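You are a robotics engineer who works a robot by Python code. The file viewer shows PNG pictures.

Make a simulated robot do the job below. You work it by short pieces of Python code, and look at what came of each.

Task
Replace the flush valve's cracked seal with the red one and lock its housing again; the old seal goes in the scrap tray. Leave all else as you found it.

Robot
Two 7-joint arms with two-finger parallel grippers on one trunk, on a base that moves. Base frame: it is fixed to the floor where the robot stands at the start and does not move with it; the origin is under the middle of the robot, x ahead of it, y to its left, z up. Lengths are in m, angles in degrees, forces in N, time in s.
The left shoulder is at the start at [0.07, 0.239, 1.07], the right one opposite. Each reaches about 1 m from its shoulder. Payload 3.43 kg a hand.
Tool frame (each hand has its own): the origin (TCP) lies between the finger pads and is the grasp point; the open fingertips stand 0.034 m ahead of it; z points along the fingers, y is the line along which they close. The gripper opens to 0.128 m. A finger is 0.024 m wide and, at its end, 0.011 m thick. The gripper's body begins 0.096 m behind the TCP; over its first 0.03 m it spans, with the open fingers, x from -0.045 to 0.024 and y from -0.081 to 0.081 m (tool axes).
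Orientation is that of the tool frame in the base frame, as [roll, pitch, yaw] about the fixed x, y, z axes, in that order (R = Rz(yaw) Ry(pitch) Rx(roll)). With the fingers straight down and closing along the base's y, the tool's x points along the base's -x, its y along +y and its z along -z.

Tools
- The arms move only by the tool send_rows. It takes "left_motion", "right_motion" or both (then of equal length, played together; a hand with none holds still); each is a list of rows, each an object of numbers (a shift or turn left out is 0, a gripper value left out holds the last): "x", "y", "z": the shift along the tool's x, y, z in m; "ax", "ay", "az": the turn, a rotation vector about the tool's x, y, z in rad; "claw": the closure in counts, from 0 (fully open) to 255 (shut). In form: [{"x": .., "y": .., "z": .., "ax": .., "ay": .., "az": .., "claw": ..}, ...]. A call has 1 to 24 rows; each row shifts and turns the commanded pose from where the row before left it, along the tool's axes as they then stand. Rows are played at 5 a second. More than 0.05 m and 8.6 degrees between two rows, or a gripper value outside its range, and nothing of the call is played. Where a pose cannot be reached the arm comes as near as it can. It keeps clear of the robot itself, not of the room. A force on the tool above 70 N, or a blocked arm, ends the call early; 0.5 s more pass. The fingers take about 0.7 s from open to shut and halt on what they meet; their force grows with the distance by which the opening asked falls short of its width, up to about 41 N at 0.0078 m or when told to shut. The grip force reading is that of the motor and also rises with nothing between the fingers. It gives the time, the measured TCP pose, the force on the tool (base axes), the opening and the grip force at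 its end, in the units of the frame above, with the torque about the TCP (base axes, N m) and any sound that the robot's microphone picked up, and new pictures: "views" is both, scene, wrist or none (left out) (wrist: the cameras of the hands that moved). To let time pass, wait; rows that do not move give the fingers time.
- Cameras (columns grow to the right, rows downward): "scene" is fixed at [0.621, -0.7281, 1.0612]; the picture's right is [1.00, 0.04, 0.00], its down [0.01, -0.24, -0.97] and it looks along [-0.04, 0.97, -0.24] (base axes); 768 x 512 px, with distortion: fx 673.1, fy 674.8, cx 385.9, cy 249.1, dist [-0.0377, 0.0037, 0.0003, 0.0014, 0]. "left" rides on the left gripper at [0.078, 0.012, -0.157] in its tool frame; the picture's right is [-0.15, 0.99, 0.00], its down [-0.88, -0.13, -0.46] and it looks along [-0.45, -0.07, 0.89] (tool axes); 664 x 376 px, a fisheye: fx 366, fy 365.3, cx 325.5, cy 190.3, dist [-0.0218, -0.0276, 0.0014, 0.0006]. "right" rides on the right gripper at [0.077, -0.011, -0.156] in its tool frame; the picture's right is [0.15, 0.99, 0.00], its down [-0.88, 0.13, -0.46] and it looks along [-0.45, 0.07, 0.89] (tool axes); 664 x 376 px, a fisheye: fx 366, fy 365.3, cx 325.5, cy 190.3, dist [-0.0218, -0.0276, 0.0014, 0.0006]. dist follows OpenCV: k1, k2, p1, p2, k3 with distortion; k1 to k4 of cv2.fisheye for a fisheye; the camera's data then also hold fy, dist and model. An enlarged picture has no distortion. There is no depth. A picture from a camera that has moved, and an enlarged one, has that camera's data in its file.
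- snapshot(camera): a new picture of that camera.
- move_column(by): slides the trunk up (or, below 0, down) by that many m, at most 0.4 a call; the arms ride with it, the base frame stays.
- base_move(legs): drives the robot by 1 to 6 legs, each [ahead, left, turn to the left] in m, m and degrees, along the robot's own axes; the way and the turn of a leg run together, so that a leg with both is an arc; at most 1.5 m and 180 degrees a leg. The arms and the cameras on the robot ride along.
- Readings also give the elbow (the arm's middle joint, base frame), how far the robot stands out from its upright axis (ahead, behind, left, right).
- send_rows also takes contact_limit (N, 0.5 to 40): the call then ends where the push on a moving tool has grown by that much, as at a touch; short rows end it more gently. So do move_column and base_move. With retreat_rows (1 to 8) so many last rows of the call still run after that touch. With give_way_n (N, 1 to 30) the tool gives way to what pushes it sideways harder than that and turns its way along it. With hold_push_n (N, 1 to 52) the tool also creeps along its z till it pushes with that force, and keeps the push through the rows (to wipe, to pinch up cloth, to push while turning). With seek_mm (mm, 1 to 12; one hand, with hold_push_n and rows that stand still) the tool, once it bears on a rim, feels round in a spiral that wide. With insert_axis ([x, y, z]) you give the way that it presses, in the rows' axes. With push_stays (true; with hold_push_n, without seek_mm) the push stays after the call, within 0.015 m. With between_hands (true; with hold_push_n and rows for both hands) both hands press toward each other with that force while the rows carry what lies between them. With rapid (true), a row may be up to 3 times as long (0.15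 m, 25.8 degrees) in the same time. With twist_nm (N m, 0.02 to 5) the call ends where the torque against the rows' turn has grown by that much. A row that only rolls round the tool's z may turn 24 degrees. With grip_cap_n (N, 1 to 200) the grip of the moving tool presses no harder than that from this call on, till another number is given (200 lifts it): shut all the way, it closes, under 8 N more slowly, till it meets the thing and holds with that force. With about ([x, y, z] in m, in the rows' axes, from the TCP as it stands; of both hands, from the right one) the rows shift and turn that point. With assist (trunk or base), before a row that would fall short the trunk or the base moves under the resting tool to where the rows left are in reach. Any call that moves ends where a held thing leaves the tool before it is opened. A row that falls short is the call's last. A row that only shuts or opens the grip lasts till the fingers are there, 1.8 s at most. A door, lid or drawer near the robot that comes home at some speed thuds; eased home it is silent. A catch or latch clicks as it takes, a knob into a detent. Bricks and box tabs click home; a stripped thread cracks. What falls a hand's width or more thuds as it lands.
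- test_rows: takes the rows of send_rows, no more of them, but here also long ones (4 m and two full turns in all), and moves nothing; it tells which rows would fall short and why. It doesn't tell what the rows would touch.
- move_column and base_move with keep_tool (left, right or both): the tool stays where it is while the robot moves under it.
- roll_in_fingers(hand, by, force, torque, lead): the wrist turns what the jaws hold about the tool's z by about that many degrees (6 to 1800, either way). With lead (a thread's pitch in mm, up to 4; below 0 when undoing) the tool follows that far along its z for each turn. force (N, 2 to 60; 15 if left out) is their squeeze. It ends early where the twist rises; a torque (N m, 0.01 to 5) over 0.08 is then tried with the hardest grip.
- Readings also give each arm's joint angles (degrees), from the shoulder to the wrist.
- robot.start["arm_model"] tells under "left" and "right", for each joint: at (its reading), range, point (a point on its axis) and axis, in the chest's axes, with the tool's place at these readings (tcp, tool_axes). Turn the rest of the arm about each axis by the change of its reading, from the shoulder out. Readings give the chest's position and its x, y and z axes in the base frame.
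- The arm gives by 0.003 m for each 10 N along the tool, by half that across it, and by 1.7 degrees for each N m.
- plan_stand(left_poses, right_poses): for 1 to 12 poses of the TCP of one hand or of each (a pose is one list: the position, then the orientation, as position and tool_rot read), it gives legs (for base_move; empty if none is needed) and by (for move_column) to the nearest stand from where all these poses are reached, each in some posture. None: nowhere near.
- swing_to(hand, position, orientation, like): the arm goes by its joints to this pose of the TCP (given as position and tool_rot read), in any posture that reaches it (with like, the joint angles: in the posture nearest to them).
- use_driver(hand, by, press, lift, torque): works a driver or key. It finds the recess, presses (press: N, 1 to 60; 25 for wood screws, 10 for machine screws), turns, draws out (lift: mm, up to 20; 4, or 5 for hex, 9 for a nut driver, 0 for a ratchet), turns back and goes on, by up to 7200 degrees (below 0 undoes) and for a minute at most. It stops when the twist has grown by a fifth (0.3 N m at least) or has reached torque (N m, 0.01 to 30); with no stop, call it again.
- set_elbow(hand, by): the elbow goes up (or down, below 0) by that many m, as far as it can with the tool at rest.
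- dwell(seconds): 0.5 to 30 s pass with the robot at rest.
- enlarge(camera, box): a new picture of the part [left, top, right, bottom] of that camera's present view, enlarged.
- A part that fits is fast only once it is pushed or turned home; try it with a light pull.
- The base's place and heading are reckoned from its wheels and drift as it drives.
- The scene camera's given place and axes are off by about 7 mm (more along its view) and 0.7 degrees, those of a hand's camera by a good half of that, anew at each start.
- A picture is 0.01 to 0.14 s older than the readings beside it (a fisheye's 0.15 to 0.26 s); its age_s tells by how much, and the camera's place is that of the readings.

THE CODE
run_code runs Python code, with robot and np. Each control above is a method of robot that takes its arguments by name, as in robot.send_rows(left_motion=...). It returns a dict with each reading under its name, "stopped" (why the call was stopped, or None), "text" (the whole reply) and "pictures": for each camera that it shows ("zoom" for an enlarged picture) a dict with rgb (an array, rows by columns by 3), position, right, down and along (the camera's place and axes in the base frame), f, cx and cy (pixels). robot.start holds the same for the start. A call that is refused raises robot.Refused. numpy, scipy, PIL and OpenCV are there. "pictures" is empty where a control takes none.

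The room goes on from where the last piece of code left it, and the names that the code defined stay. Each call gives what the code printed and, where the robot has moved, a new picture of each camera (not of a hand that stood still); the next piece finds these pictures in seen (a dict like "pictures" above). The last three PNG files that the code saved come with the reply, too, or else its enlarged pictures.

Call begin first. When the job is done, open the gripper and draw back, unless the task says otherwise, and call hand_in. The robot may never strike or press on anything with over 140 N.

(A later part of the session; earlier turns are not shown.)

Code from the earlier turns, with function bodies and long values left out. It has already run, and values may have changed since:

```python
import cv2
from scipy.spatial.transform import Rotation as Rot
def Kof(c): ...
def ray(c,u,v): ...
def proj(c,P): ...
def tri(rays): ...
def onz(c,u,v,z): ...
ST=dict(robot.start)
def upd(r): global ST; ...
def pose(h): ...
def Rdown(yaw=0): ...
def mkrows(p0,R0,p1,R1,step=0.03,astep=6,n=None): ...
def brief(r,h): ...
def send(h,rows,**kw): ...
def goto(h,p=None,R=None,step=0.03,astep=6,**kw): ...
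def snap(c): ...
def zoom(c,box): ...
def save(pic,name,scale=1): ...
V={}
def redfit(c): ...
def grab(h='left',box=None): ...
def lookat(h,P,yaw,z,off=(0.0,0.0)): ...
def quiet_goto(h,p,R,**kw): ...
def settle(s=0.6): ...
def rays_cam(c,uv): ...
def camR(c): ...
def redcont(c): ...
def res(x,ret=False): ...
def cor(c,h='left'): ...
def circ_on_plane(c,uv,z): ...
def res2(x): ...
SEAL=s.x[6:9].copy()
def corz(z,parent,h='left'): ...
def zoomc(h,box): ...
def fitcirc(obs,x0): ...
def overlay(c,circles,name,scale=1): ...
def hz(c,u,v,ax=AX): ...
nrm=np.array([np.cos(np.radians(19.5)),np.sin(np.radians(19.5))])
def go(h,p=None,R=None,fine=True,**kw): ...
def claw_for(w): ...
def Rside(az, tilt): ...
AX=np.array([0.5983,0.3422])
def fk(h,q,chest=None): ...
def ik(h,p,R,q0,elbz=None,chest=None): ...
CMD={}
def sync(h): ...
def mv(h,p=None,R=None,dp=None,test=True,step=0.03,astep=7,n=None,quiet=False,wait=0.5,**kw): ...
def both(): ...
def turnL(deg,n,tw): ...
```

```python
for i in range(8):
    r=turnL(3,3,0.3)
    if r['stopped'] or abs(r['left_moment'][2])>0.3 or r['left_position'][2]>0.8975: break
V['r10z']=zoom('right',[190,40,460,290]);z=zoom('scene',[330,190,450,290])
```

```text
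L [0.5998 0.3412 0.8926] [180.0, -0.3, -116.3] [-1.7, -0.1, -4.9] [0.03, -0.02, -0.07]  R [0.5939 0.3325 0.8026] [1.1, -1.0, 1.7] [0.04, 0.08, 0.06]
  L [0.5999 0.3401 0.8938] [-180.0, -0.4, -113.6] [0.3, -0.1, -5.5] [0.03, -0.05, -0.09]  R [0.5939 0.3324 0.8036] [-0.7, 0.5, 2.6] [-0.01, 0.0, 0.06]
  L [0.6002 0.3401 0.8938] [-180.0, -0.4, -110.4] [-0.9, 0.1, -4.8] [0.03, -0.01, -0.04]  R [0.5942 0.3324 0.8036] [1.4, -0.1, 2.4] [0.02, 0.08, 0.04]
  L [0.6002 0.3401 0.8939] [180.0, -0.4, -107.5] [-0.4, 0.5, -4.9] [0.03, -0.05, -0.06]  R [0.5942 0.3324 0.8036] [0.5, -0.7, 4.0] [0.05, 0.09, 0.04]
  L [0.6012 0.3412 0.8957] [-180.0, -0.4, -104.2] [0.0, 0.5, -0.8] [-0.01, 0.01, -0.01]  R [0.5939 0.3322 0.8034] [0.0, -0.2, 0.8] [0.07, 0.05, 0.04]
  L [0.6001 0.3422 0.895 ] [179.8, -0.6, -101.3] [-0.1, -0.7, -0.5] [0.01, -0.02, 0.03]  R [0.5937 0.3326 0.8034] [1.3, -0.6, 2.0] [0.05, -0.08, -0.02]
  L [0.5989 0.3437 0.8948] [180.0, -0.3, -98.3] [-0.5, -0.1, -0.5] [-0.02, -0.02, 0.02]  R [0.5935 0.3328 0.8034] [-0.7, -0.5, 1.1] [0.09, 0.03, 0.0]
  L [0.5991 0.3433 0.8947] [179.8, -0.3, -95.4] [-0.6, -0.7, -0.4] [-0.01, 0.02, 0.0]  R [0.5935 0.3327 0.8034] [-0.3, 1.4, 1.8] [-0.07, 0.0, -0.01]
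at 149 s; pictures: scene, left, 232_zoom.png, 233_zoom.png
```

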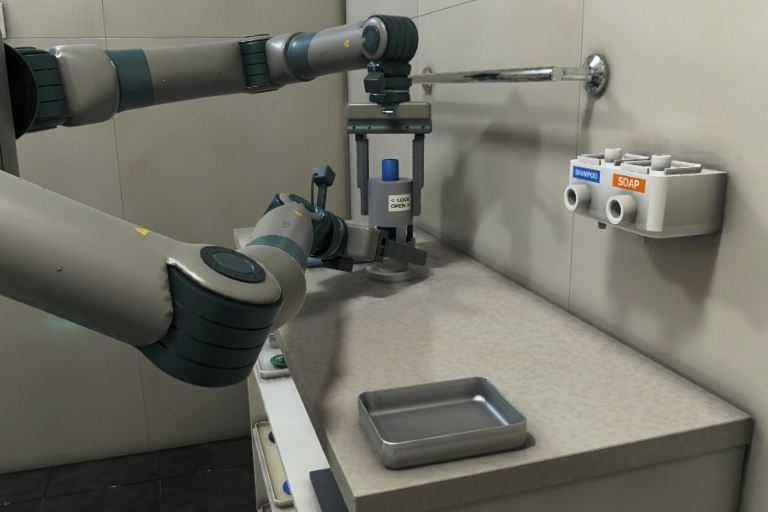

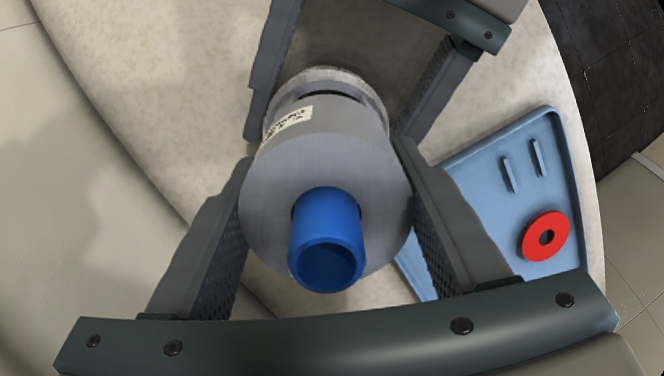

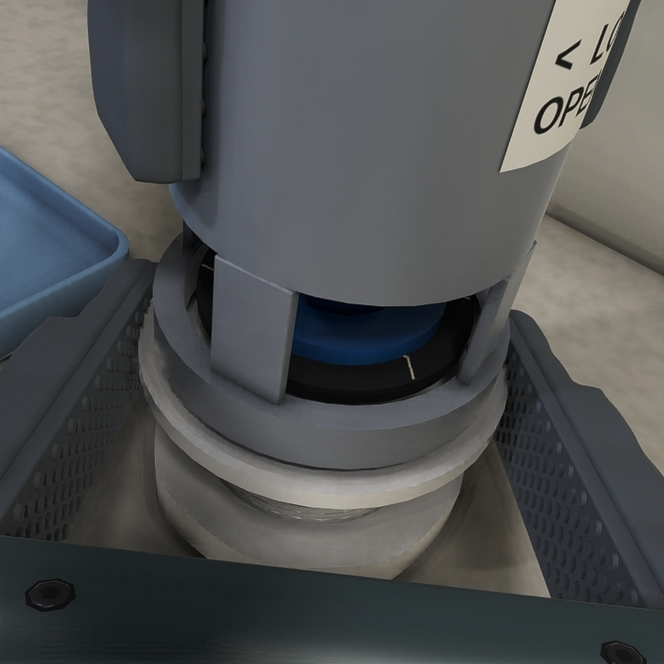

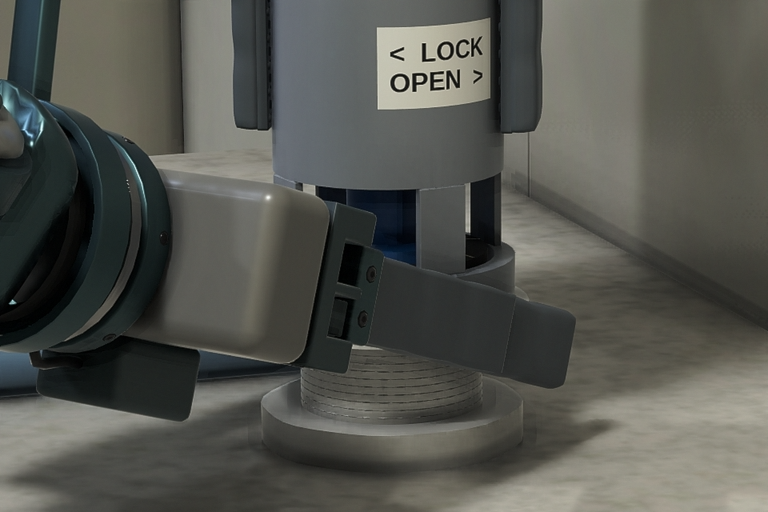

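```python
settle();both();sync('left');P_FREE=pose('left')
r=mv('left',dp=[0.0005,-0.001,0.008],n=8,contact_limit=5);both()
V['r11z']=zoom('right',[190,40,460,290])
if not r['stopped']:
    r=mv('left',dp=[0,0,0.017],n=10,contact_limit=5);both()
V['r12z']=zoom('right',[190,40,460,290]);z=zoom('scene',[330,190,450,290])
```

```text
L [0.5992 0.3433 0.8946] [179.8, -0.3, -95.3] [-0.3, 0.2, -0.2] [-0.04, -0.01, -0.02]  R [0.5936 0.3326 0.8034] [-0.5, 0.4, 1.2] [0.06, 0.02, 0.02]
left at [0.5996 0.3405 0.903 ] err mm [-0.1 -1.8  0.4] rot err [-0.   0.  -0.1] F [-2.0, 1.1, 0.1] M [0.05, -0.06, 0.02] w 0.0712
  L [0.5996 0.3405 0.903 ] [179.8, -0.3, -95.4] [-2.0, 1.1, 0.1] [0.05, -0.06, 0.02]  R [0.5944 0.3322 0.8034] [1.5, -1.3, 0.9] [0.06, 0.01, -0.05]
   STOPPED: stopped in row 3 (left hand): the force on the tool changed by as much as was asked; the commanded pose now lies on the row's line, as far along as the tool got
left at [0.6008 0.3401 0.904 ] err mm [  1.1  -2.2 -15.6] rot err [-0.2  0.2 -0. ] F [-1.0, 0.4, 1.3] M [-0.03, 0.1, 0.02] w 0.0712
  L [0.6008 0.3401 0.904 ] [179.6, -0.5, -95.3] [-1.0, 0.4, 1.3] [-0.03, 0.1, 0.02]  R [0.5941 0.3325 0.8034] [1.1, -1.7, 0.0] [0.06, -0.03, -0.02]
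at 154 s; pictures: scene, left, 239_zoom.png, 243_zoom.png, 244_zoom.png
```

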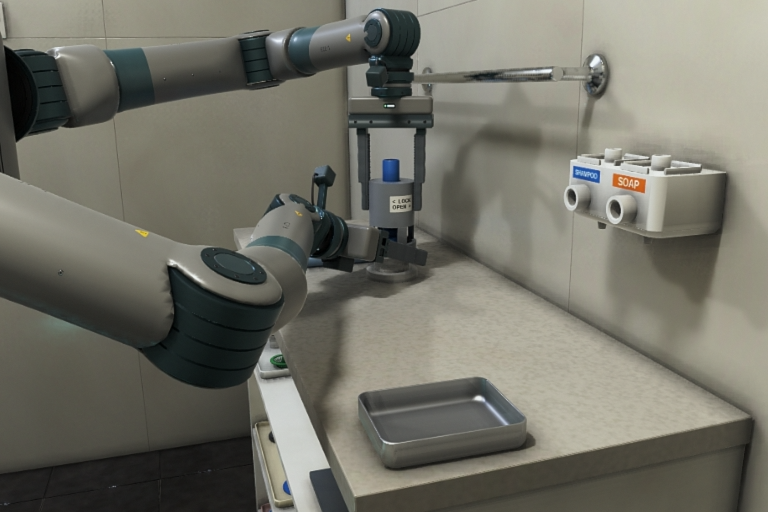

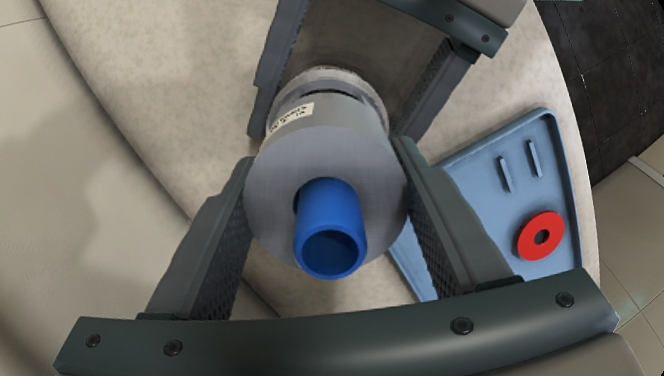

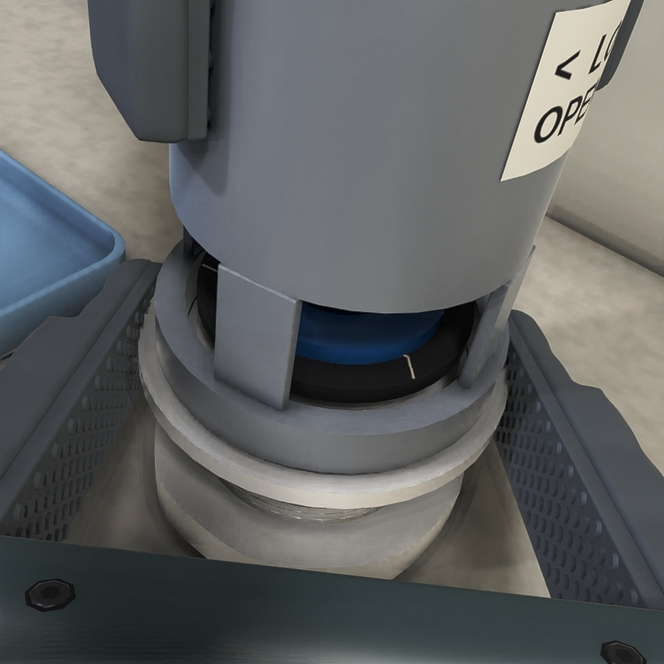

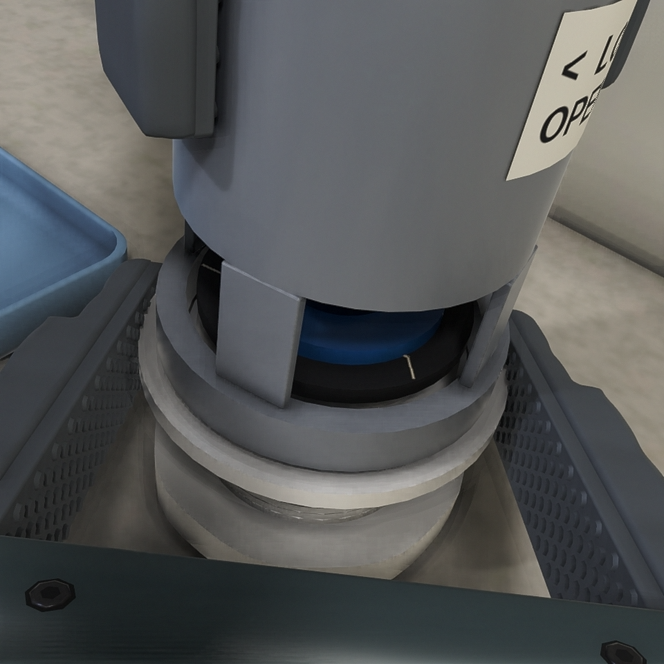

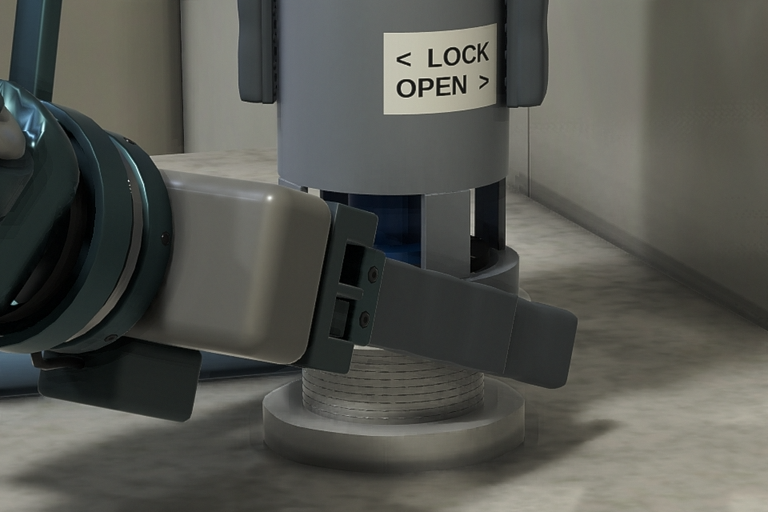

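```python
print(r['text'])
r2=settle(1.0);print(r2['text'])
z=zoomc('left',[200,100,460,330]);z=zoom('scene',[340,140,440,240])
```

```text
t: 153.4
left_position: [0.6004, 0.3403, 0.9039]
left_tool_rot: [179.8, -0.4, -95.3]
left_force: [-0.4, -1.0, -0.8]
left_moment: [-0.02, 0.02, 0.02]
left_grip_width: 0.0711
left_gripper_force: 41.0
left_joint angles: [101.4, 53.5, -93.9, 100.8, -82.1, 93.7, -48.0]
left_elbow: [0.3453, 0.5631, 1.117]
right_position: [0.5941, 0.3325, 0.8034]
right_tool_rot: [179.2, -70.1, 55.7]
right_force: [1.0, 0.1, 0.7]
right_moment: [0.08, -0.05, -0.03]
right_grip_width: 0.0861
right_gripper_force: 39.4
right_joint angles: [64.0, -2.4, -88.1, 92.5, 7.2, -44.8, -117.8]
right_elbow: [0.4542, -0.1905, 0.878]
left joints allow a turn about the tool's z of: [120.0, -220.0]
trunk travel left (down, up): [-0.543, 0.397]
robot x, y, heading: [-0.0, -0.0021, 0.3]
stands out: [0.668, 0.299, 0.643, 0.3]
chest position: [0.0049, 0.0022, 1.0619]
chest axes: [[1.0, 0.0, -0.0042], [0.0, 1.0, -0.0021], [0.0042, 0.0021, 1.0]]
stopped in row 3 (left hand): the force on the tool changed by as much as was asked; the commanded pose now lies on the row's line, as far along as the tool got
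t: 154.9
left_position: [0.6008, 0.34, 0.9039]
left_tool_rot: [179.7, -0.5, -95.3]
left_force: [-0.7, 0.2, 1.4]
left_mean force: [-1.43, 0.08, 0.93]
left_moment: [0.0, 0.09, 0.0]
left_grip_width: 0.0712
left_gripper_force: 40.8
left_joint angles: [101.4, 53.4, -93.9, 100.6, -82.1, 93.8, -48.1]
left_elbow: [0.3486, 0.566, 1.1151]
right_position: [0.5943, 0.3324, 0.8034]
right_tool_rot: [179.2, -70.0, 55.7]
right_force: [1.4, 0.0, 0.8]
right_mean force: [0.57, -0.11, 0.03]
right_moment: [0.04, -0.06, 0.01]
right_grip_width: 0.0861
right_gripper_force: 39.2
right_joint angles: [64.0, -2.4, -88.1, 92.4, 7.2, -44.8, -117.8]
right_elbow: [0.4542, -0.1905, 0.878]
trunk travel left (down, up): [-0.543, 0.397]
robot x, y, heading: [-0.0, -0.0021, 0.3]
stands out: [0.669, 0.299, 0.642, 0.3]
chest position: [0.0048, 0.0021, 1.0619]
chest axes: [[1.0, 0.0, -0.004], [0.0, 1.0, -0.002], [0.004, 0.002, 1.0]]
at 155 s; pictures: scene, 248_zoom.png, 249_zoom.png
```

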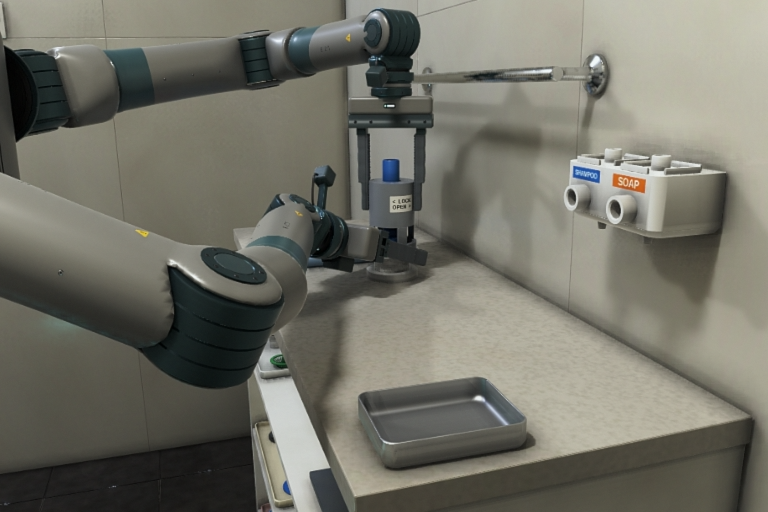

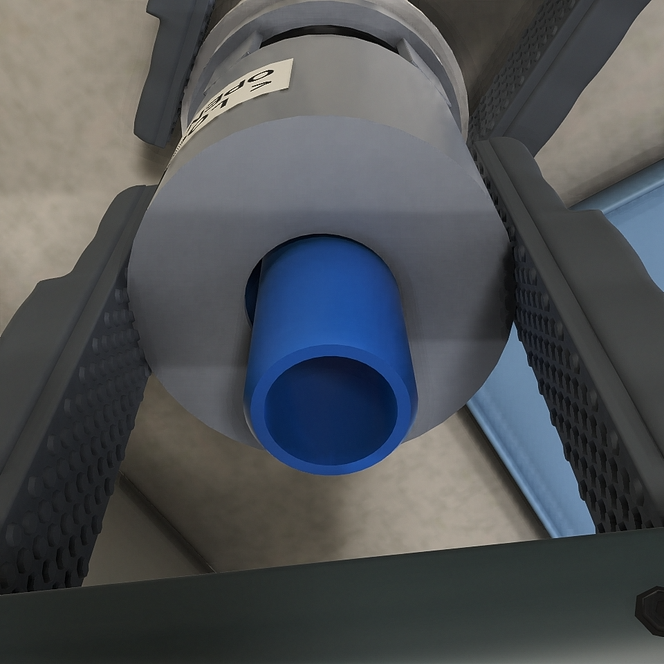

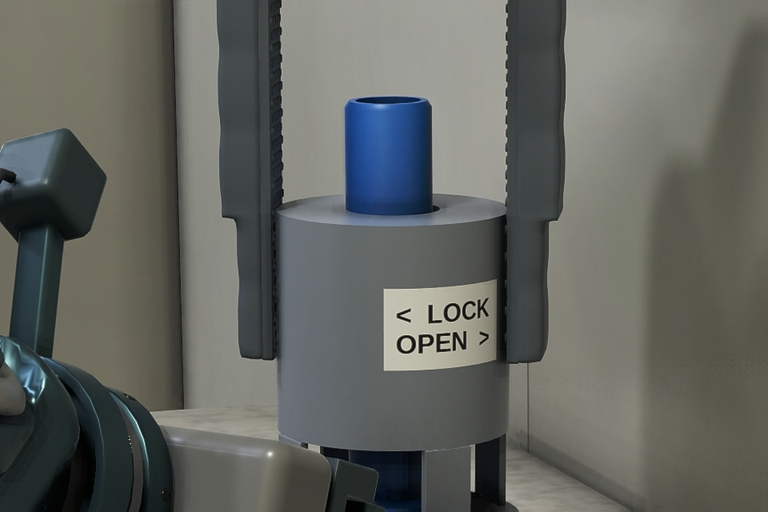

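```python
def meanF(h,s=0.8):
    r=settle(s); return np.array(r[h+'_mean force'])
sync('left')
for i in range(4):
    r=mv('left',dp=[0,0,0.001],n=1,wait=0,quiet=True,test=False); f=meanF('left'); print(pose('left')[0],ST['left_tool_rot'],f,ST['left_moment'],ST['right_mean force'])
    if f[2]<-4: break
V['r13z']=zoom('right',[190,40,460,290]);z=zoom('scene',[330,190,450,290])
```

```text
[0.6008 0.3398 0.9044] [179.7, -0.4, -95.3] [-0.72  0.22 -0.97] [0.03, 0.06, -0.02] [0.4, 0.1, 0.27]
[0.6006 0.3403 0.9051] [179.7, -0.2, -95.3] [-0.43  0.25 -0.49] [-0.02, 0.03, -0.01] [0.22, 0.25, 0.05]
[0.6005 0.3408 0.9056] [179.7, -0.4, -95.3] [-0.15 -0.18 -0.67] [0.01, 0.0, 0.0] [0.47, 0.15, 0.11]
[0.6007 0.3411 0.9078] [179.6, -0.3, -95.4] [-0.15  0.13 -0.63] [0.04, 0.0, -0.02] [0.38, 0.42, 0.27]
at 160 s; pictures: scene, left, 259_zoom.png, 260_zoom.png
```

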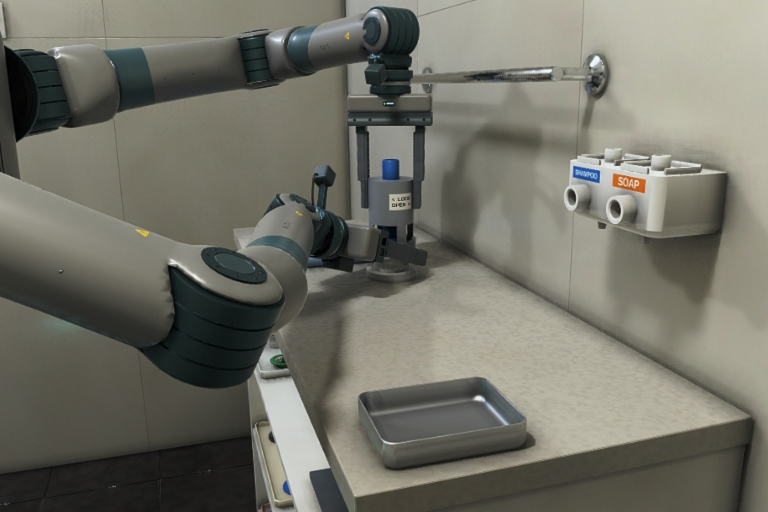

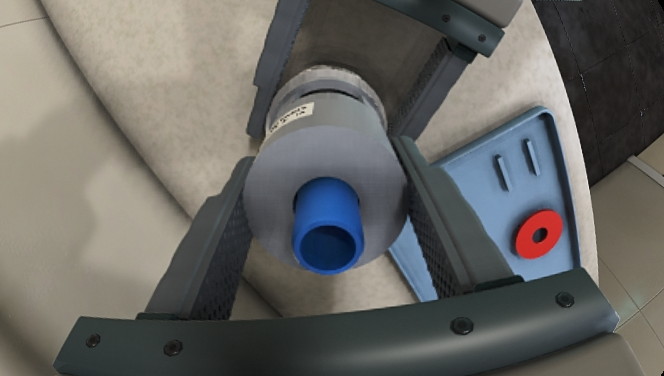

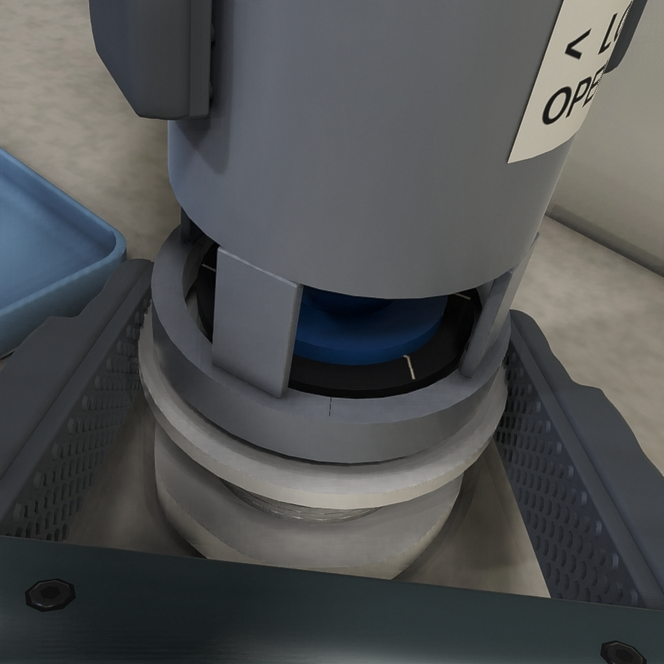

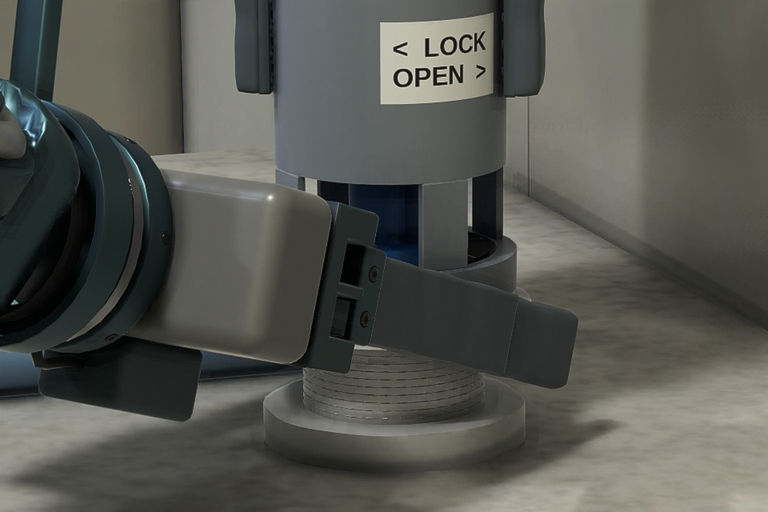

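```python
ref=snap('left')['rgb'].astype(float)
def slip():
    im=snap('left')['rgb'].astype(float)
    a=cv2.cvtColor(ref.astype(np.uint8),cv2.COLOR_RGB2GRAY)[100:140,268:318];b=cv2.cvtColor(im.astype(np.uint8),cv2.COLOR_RGB2GRAY)[80:160,248:338]
    m=cv2.matchTemplate(b,a,cv2.TM_CCOEFF_NORMED);_,mx,_,loc=cv2.minMaxLoc(m);return loc[0]-20,loc[1]-20,round(mx,2)
r=mv('left',dp=[-0.0007,0,0.0],n=1,wait=0,quiet=True,test=False)
for i in range(10):
    r=mv('left',dp=[0,0,0.002],n=2,wait=0,quiet=True,test=False); f=meanF('left',0.5); s_=slip(); print(pose('left')[0],ST['left_tool_rot'],f,ST['left_moment'],ST['right_mean force'],s_)
    if f[2]<-3 or abs(s_[1])>1: break
V['r14z']=zoom('right',[190,40,460,290]);z=zoom('scene',[330,190,450,290])
```

```text
[0.5995 0.3392 0.9092] [179.7, -0.3, -95.3] [-0.2   0.02 -1.  ] [-0.04, 0.0, -0.01] [0.2, 0.5, 0.2] (0, 0, 1.0)
[0.5992 0.3405 0.9109] [179.7, -0.3, -95.3] [-0.22  0.27 -0.61] [-0.01, -0.01, 0.02] [0.12, -0.02, 0.81] (0, 0, 0.99)
[0.5999 0.341  0.9131] [179.7, -0.6, -95.3] [-0.38 -0.02 -0.6 ] [-0.01, 0.01, -0.02] [0.14, -0.27, 0.12] (0, 0, 0.99)
[0.6009 0.3401 0.915 ] [179.7, -0.6, -95.3] [-0.24 -0.29 -0.91] [0.01, 0.01, -0.02] [0.12, -0.32, 0.55] (0, 0, 0.99)
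[0.5986 0.3413 0.9154] [179.7, -0.6, -95.3] [-0.54 -0.16 -0.64] [0.0, -0.05, -0.04] [0.02, -0.14, 0.18] (0, 0, 0.99)
[0.6009 0.3415 0.919 ] [179.7, -0.6, -95.3] [-0.28  0.2  -0.74] [0.03, 0.0, -0.01] [0.25, -0.01, 0.18] (0, 0, 0.98)
[0.5994 0.3424 0.9217] [179.6, -0.4, -95.3] [-0.38 -0.26 -0.55] [0.0, 0.0, -0.01] [0.0, 0.07, 0.34] (0, 0, 0.99)
[0.5991 0.3403 0.9247] [179.6, -0.4, -95.3] [-0.14  0.11 -0.71] [0.02, 0.0, 0.02] [-0.02, 0.19, 0.24] (0, 0, 0.97)
[0.5994 0.3427 0.926 ] [179.6, -0.4, -95.3] [ 0.02 -0.29 -0.42] [0.02, -0.01, 0.0] [-0.43, -0.33, 0.49] (0, 0, 0.96)
[0.6001 0.3409 0.9277] [179.8, -0.4, -95.2] [ 0.31  0.02 -0.5 ] [0.01, -0.01, -0.02] [0.17, 0.37, 0.16] (0, 0, 0.96)
at 174 s; pictures: scene, left, 294_zoom.png, 295_zoom.png
```

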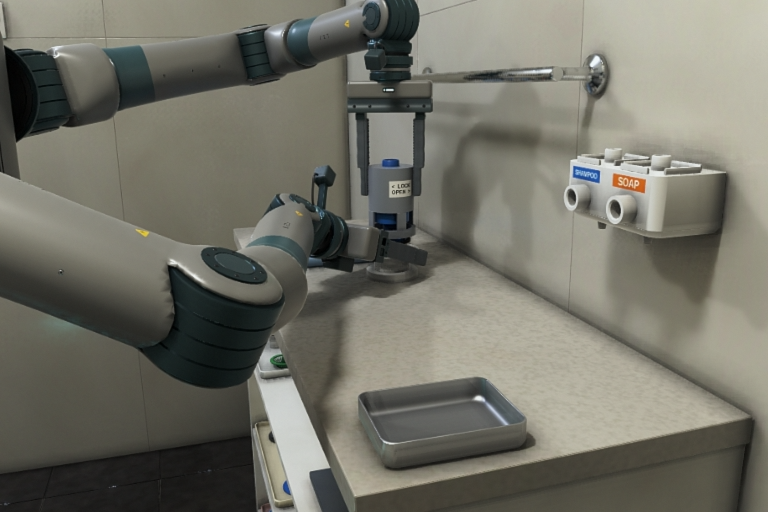

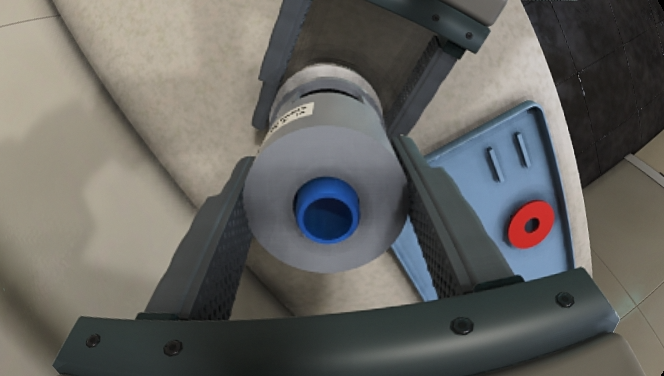

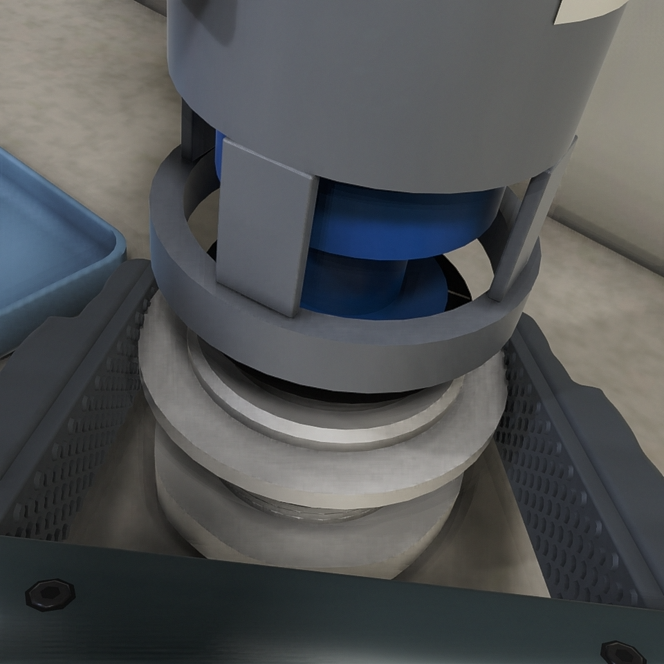

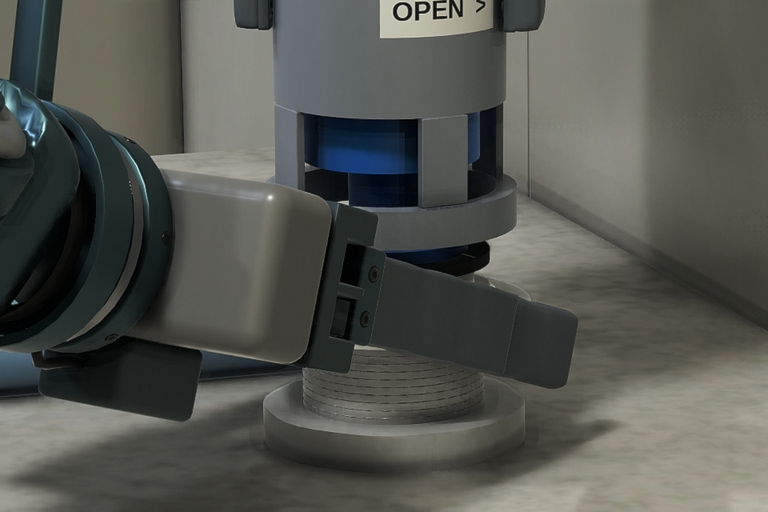

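```python
pc=CMD['left'][0].copy();print(pc,pose('left')[0])
HX=np.array([0.5998,0.3412])
r=mv('left',[*HX,0.929],Rdown(20),astep=3,twist_nm=0.3);print(slip())
for zt in (0.945,0.965,0.99,1.02,1.05,1.075):
    r=mv('left',[*HX,zt],step=0.004,contact_limit=4);print(slip())
    if r['stopped']: break
V['r15z']=zoom('right',[190,0,460,290]);z=zoom('scene',[320,100,470,290])
```

```text
[0.6001 0.34   0.9279] [0.6001 0.3409 0.9277]
left at [0.6004 0.3423 0.9285] err mm [ 0.6  1.1 -0.5] rot err [0.3 0.1 0.3] F [-0.5, -0.6, -1.1] M [0.01, 0.0, -0.03] w 0.0712
(0, 0, 0.79)
left at [0.5989 0.342  0.9456] err mm [-0.9  0.8  0.6] rot err [0.3 0.1 0.4] F [0.7, 0.1, -1.0] M [0.02, 0.0, 0.02] w 0.0712
(0, 0, 0.79)
left at [0.5986 0.342  0.9659] err mm [-1.2  0.8  0.9] rot err [ 0.2 -0.2  0.1] F [-0.4, 0.7, -0.5] M [0.0, -0.01, 0.02] w 0.0712
(0, 0, 0.85)
left at [0.5992 0.342  0.9897] err mm [-0.6  0.8 -0.3] rot err [ 0.2 -0.2  0.1] F [0.1, 0.4, -0.3] M [0.01, 0.01, -0.01] w 0.0712
(0, 0, 0.88)
left at [0.5994 0.341  1.0204] err mm [-0.4 -0.2  0.4] rot err [ 0.2 -0.2  0.1] F [-0.1, -0.2, -0.9] M [-0.05, -0.01, 0.01] w 0.0712
(0, 0, 0.88)
left at [0.599 0.342 1.05 ] err mm [-0.8  0.8  0. ] rot err [ 0.2 -0.2  0.1] F [-0.8, 0.4, -0.5] M [0.04, 0.02, -0.01] w 0.0712
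(0, 0, 0.9)
left at [0.599  0.3404 1.0748] err mm [-0.8 -0.8 -0.2] rot err [ 0.2 -0.2  0.1] F [0.1, 0.1, -2.1] M [0.05, -0.03, 0.02] w 0.0712
(0, 0, 0.88)
at 194 s; pictures: scene, left, 325_zoom.png, 326_zoom.png
```

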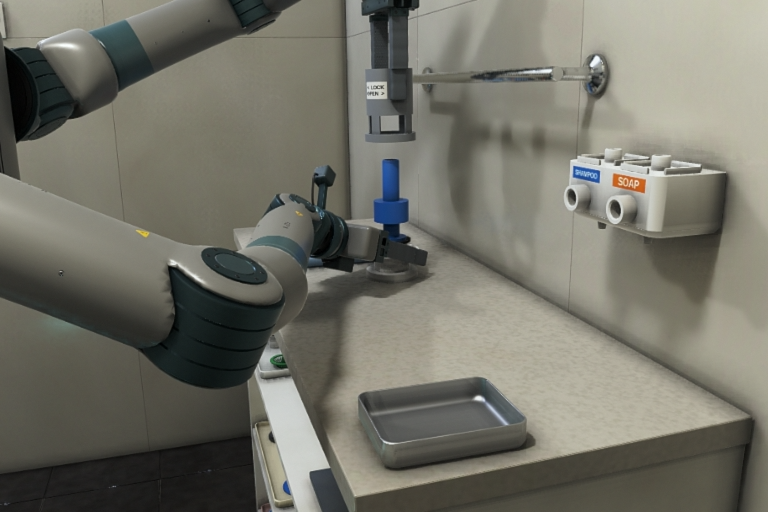

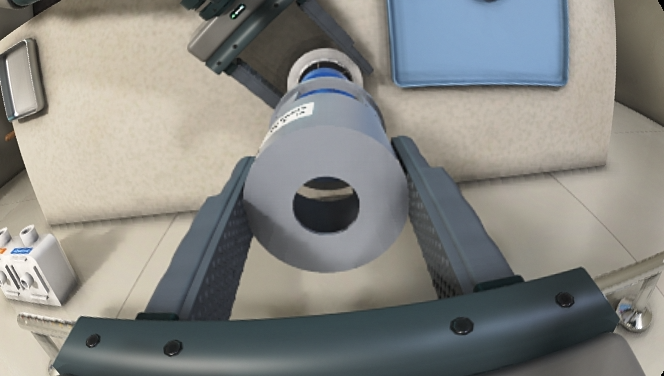

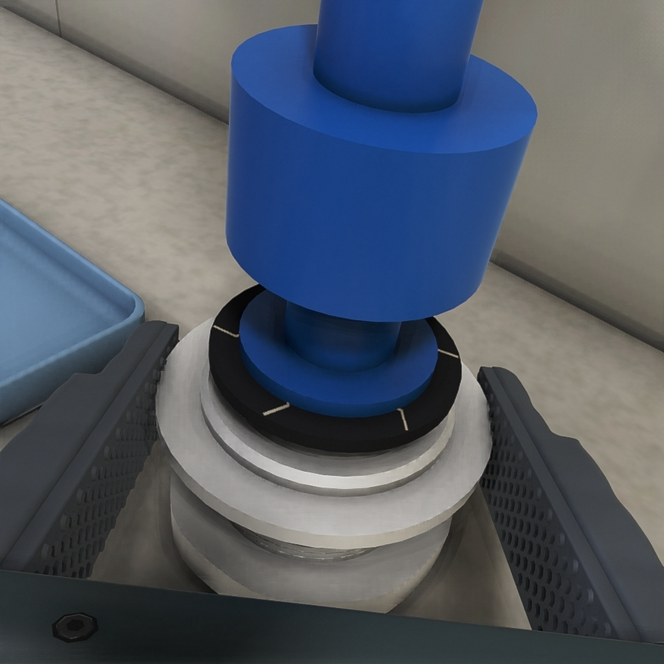

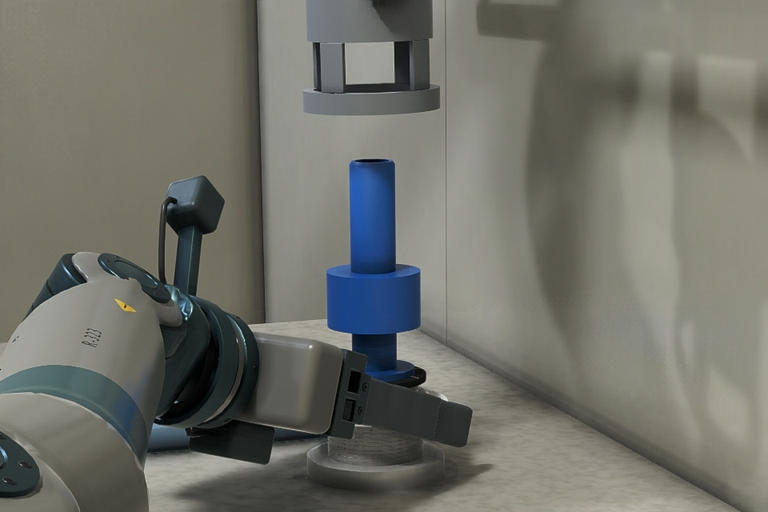

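```python
cb=cor(V['b'])
tc=[onz(cb,u/1.5,v/1.5,0.775) for u,v in[(475,385),(350,180),(700,22),(775,255)]]
for P in tc: print(P,(P[:2]-AX)@nrm)
bz=corz(V['bz'],V['b'])
for uv in [(175,319),(253,283),(212,381),(289,346)]: print('rib',onz(bz,*uv,0.772))
c=cor(seen['left'])
for uv in [(391,84),(568,86)]:print(onz(c,*uv,0.775))
print(tri([ray(cb,475/1.5,385/1.5),ray(c,391,84),ray(cor(V['c']),405,195),ray(cor(V['a']),276,167)]))
print(SEAL)
```

```text
[0.5852 0.4273 0.775 ] 0.016111113263335235
[0.3992 0.3679 0.775 ] -0.1790561850550661
[0.3176 0.6191 0.775 ] -0.17211521387391496
[0.5002 0.6822 0.775 ] 0.021033126319171685
rib [0.4193 0.3959 0.772 ]
rib [0.4079 0.4338 0.772 ]
rib [0.4515 0.4064 0.772 ]
rib [0.4394 0.445  0.772 ]
[0.5844 0.4222 0.775 ]
[0.5048 0.6888 0.775 ]
(array([0.5855, 0.4262, 0.7718]), [0.0019327395984108664, 0.003269656751333069, 0.0015960447206849, 0.0016697508368593615])
[0.4036 0.5076 0.7763]
at 194 s; pictures: none, as the robot has not moved
```

```python
HP=np.array([0.468,0.610])
r=mv('left',[*HP,1.075],Rdown(20),step=0.02)
r=mv('left',[*HP,0.885],step=0.02)
r=mv('left',[*HP,0.852],step=0.0015,contact_limit=3)
print(meanF('left'),slip())
z=zoom('scene',[270,150,400,280])
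```

```text
left at [0.4693 0.6094 1.0768] err mm [ 1.3 -0.6  1.8] rot err [ 0.4 -0.2  0.1] F [0.0, 0.4, -0.4] M [0.0, -0.02, 0.03] w 0.0712
left at [0.4675 0.6099 0.8869] err mm [-0.5 -0.1  1.9] rot err [ 0.5 -0.1  0. ] F [0.4, -0.2, -1.1] M [0.05, -0.02, 0.02] w 0.0712
   STOPPED: stopped in row 22 (left hand): the force on the tool changed by as much as was asked; the commanded pose now lies on the row's line, as far along as the tool got
left at [0.4674 0.611  0.8616] err mm [-0.6  1.   9.6] rot err [ 0.4 -0.2  0. ] F [-1.0, 0.1, 0.1] M [-0.02, -0.01, 0.0] w 0.0712
[-0.26 -0.19 -0.7 ] (0, 0, 0.93)
at 207 s; pictures: scene, left, 339_zoom.png
```

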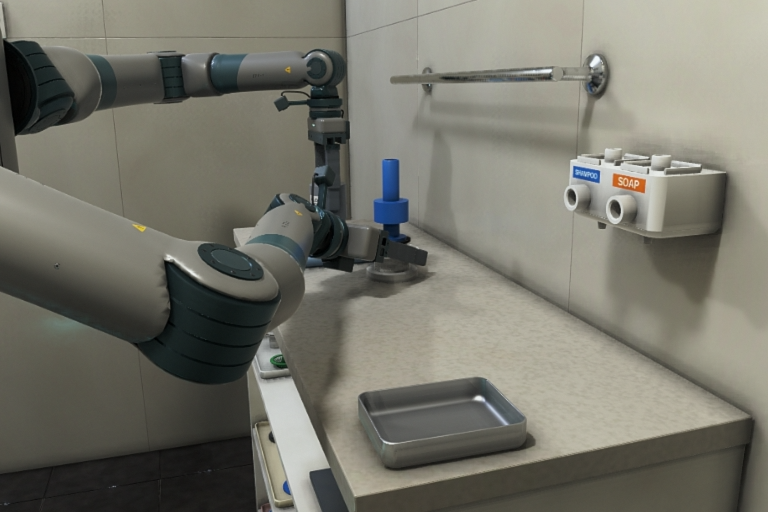

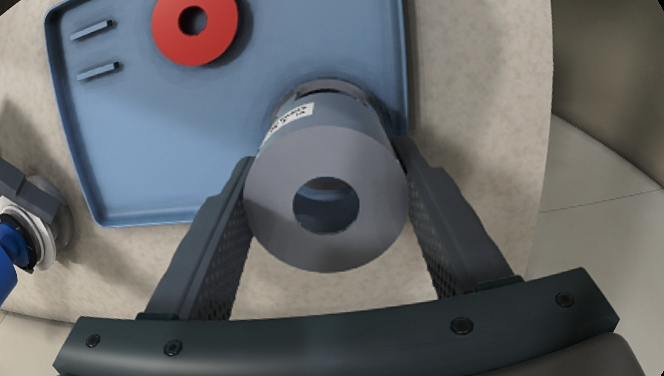

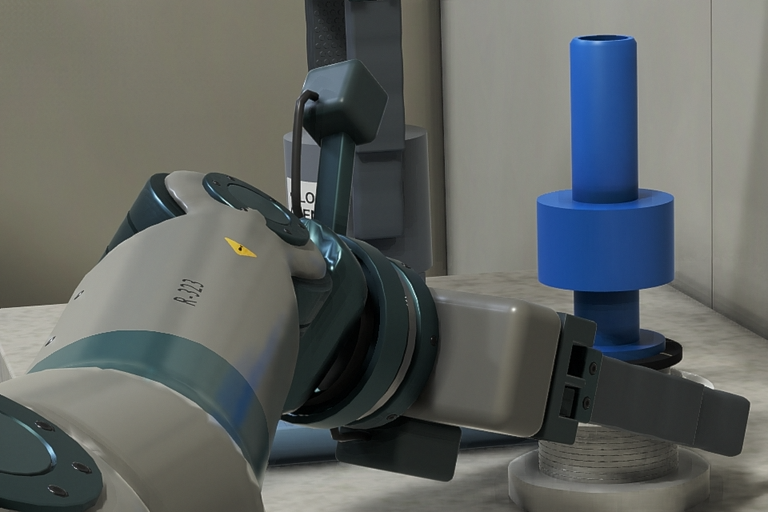

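```python
r=mv('left',dp=[0,0,-0.0007],n=1);print(meanF('left'))
P_HSET=pose('left')
r=send('left',[dict(claw=claw_for(0.078))]*2)
r=send('left',[dict(claw=claw_for(0.10))]*2)
r=mv('left',dp=[0,0,0.06],step=0.01,contact_limit=4)
V['hs1']=cor(snap('left'));save(V['hs1'],'hs1.png')
r=mv('left',[*HP,1.01])
r=mv('left',[*HX,1.01],Rdown(20))
r=send('left',[dict(claw=claw_for(0.06))]*2)
V['t1z']=zoomc('left',[250,40,410,200])
```

```text
left at [0.4695 0.6108 0.8609] err mm [ 2.1 -0.2  0. ] rot err [0.  0.2 0. ] F [0.1, 1.0, 1.1] M [0.01, 0.06, -0.01] w 0.0712
[0.22 0.73 1.37]
left t 209.2 p [0.4685 0.611  0.8607] rot [179.7, 0.1, -160.0] F [-0.4, -0.6, -0.6] M [0.01, -0.02, 0.01] w 0.0782 gf 0.0 stop None
left t 210.0 p [0.4685 0.6109 0.8602] rot [179.8, 0.0, -159.9] F [-0.3, -0.5, -1.0] M [0.0, -0.01, -0.02] w 0.1002 gf 0.0 stop None
left at [0.4682 0.6099 0.9201] err mm [ 0.8 -1.1 -0.8] rot err [-0.2  0.2 -0. ] F [0.2, -0.1, 0.6] M [0.01, -0.01, 0.01] w 0.1002
left at [0.4692 0.6076 1.0107] err mm [ 1.2 -2.4  0.7] rot err [-0.1  0.3  0.1] F [0.1, -0.1, -0.7] M [-0.01, 0.0, 0.01] w 0.1002
left at [0.5997 0.3418 1.0105] err mm [-0.1  0.6  0.5] rot err [-0.2  0.2  0. ] F [0.0, -0.2, -0.1] M [-0.01, 0.01, 0.0] w 0.1002
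left t 218.9 p [0.5999 0.3419 1.0102] rot [180.0, -0.5, -160.0] F [-0.1, 0.3, -0.1] M [0.02, -0.01, 0.02] w 0.0603 gf 0.1 stop None
at 219 s; pictures: scene, left, hs1.png
```

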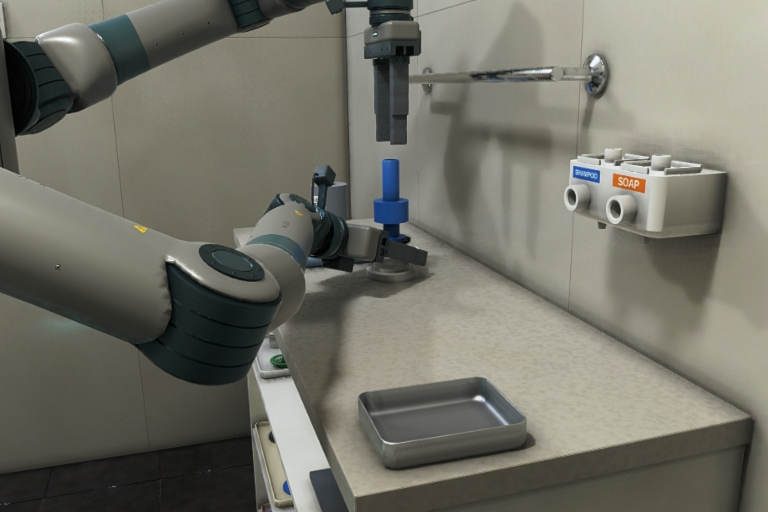

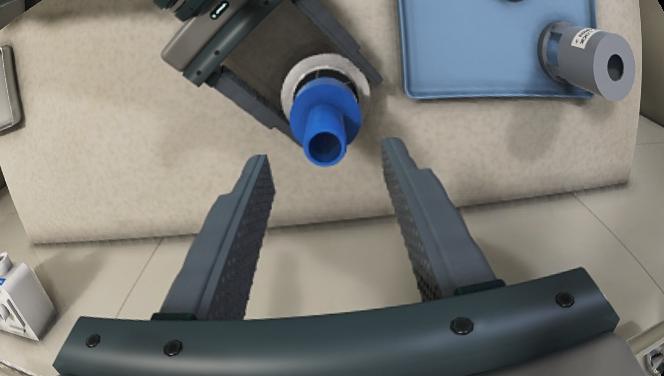

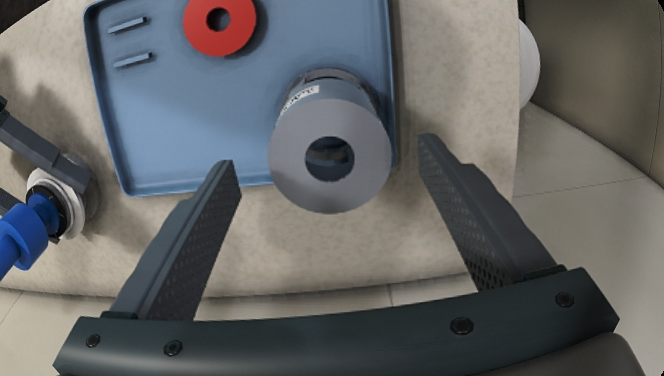

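```python
save(V['t1z'],'t1.png')
ZS3=zoom('scene',[350,150,430,260])
for nm,v in[('tube top',44),('float top',232),('float bot',322),('foot top',404)]:
    print(nm,hz(ZS3,384,v))
```

```text
tube top [0.588  0.341  0.9461]
float top [0.588  0.341  0.8815]
float bot [0.5881 0.341  0.8499]
foot top [0.5881 0.341  0.8207]
at 219 s; pictures: t1.png
```

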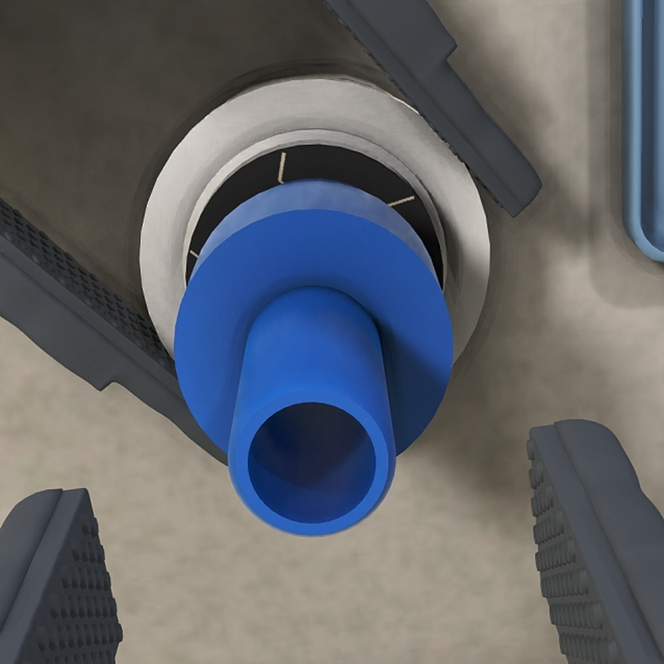

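```python
Z=V['t1z']
print(circ_on_plane(Z,[(247,463),(311,402),(376,463),(311,522)],0.9491))
flt=[(174,340),(192,270),(240,228),(312,209),(390,228),(436,272),(454,342),(440,405),(190,408)]
for z in(0.882,0.885,0.888):print(z,circ_on_plane(Z,flt,z))
fl=[(139,245),(160,160),(220,100),(315,77),(400,101),(470,175),(491,250),(480,310),(148,305)]
print(circ_on_plane(Z,fl,0.8005))
r=mv('left',[*HX,0.924],step=0.006,contact_limit=4)
V['t2z']=zoomc('left',[230,80,430,280]);save(V['t2z'],'t2.png');z=zoom('scene',[350,130,430,260]);save(z,'s.png')
```

```text
(array([0.5987, 0.3407]), np.float64(0.010333320258894952), np.float64(7.707851864761983e-05))
0.882 (array([0.599 , 0.3416]), np.float64(0.02869214118249407), np.float64(0.0003009656699055898))
0.885 (array([0.5982, 0.3414]), np.float64(0.028384579257963283), np.float64(0.00029773950494059773))
0.888 (array([0.5973, 0.3412]), np.float64(0.028077017333436614), np.float64(0.00029451333997561373))
(array([0.5991, 0.3418]), np.float64(0.0449217342350376), np.float64(0.0004864744072880988))
left at [0.6013 0.3398 0.9243] err mm [ 1.5 -1.4  0.3] rot err [-0.1  0.4  0. ] F [1.0, -0.3, -0.7] M [0.04, 0.0, 0.03] w 0.0603
at 223 s; pictures: scene, left, t2.png, s.png
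```

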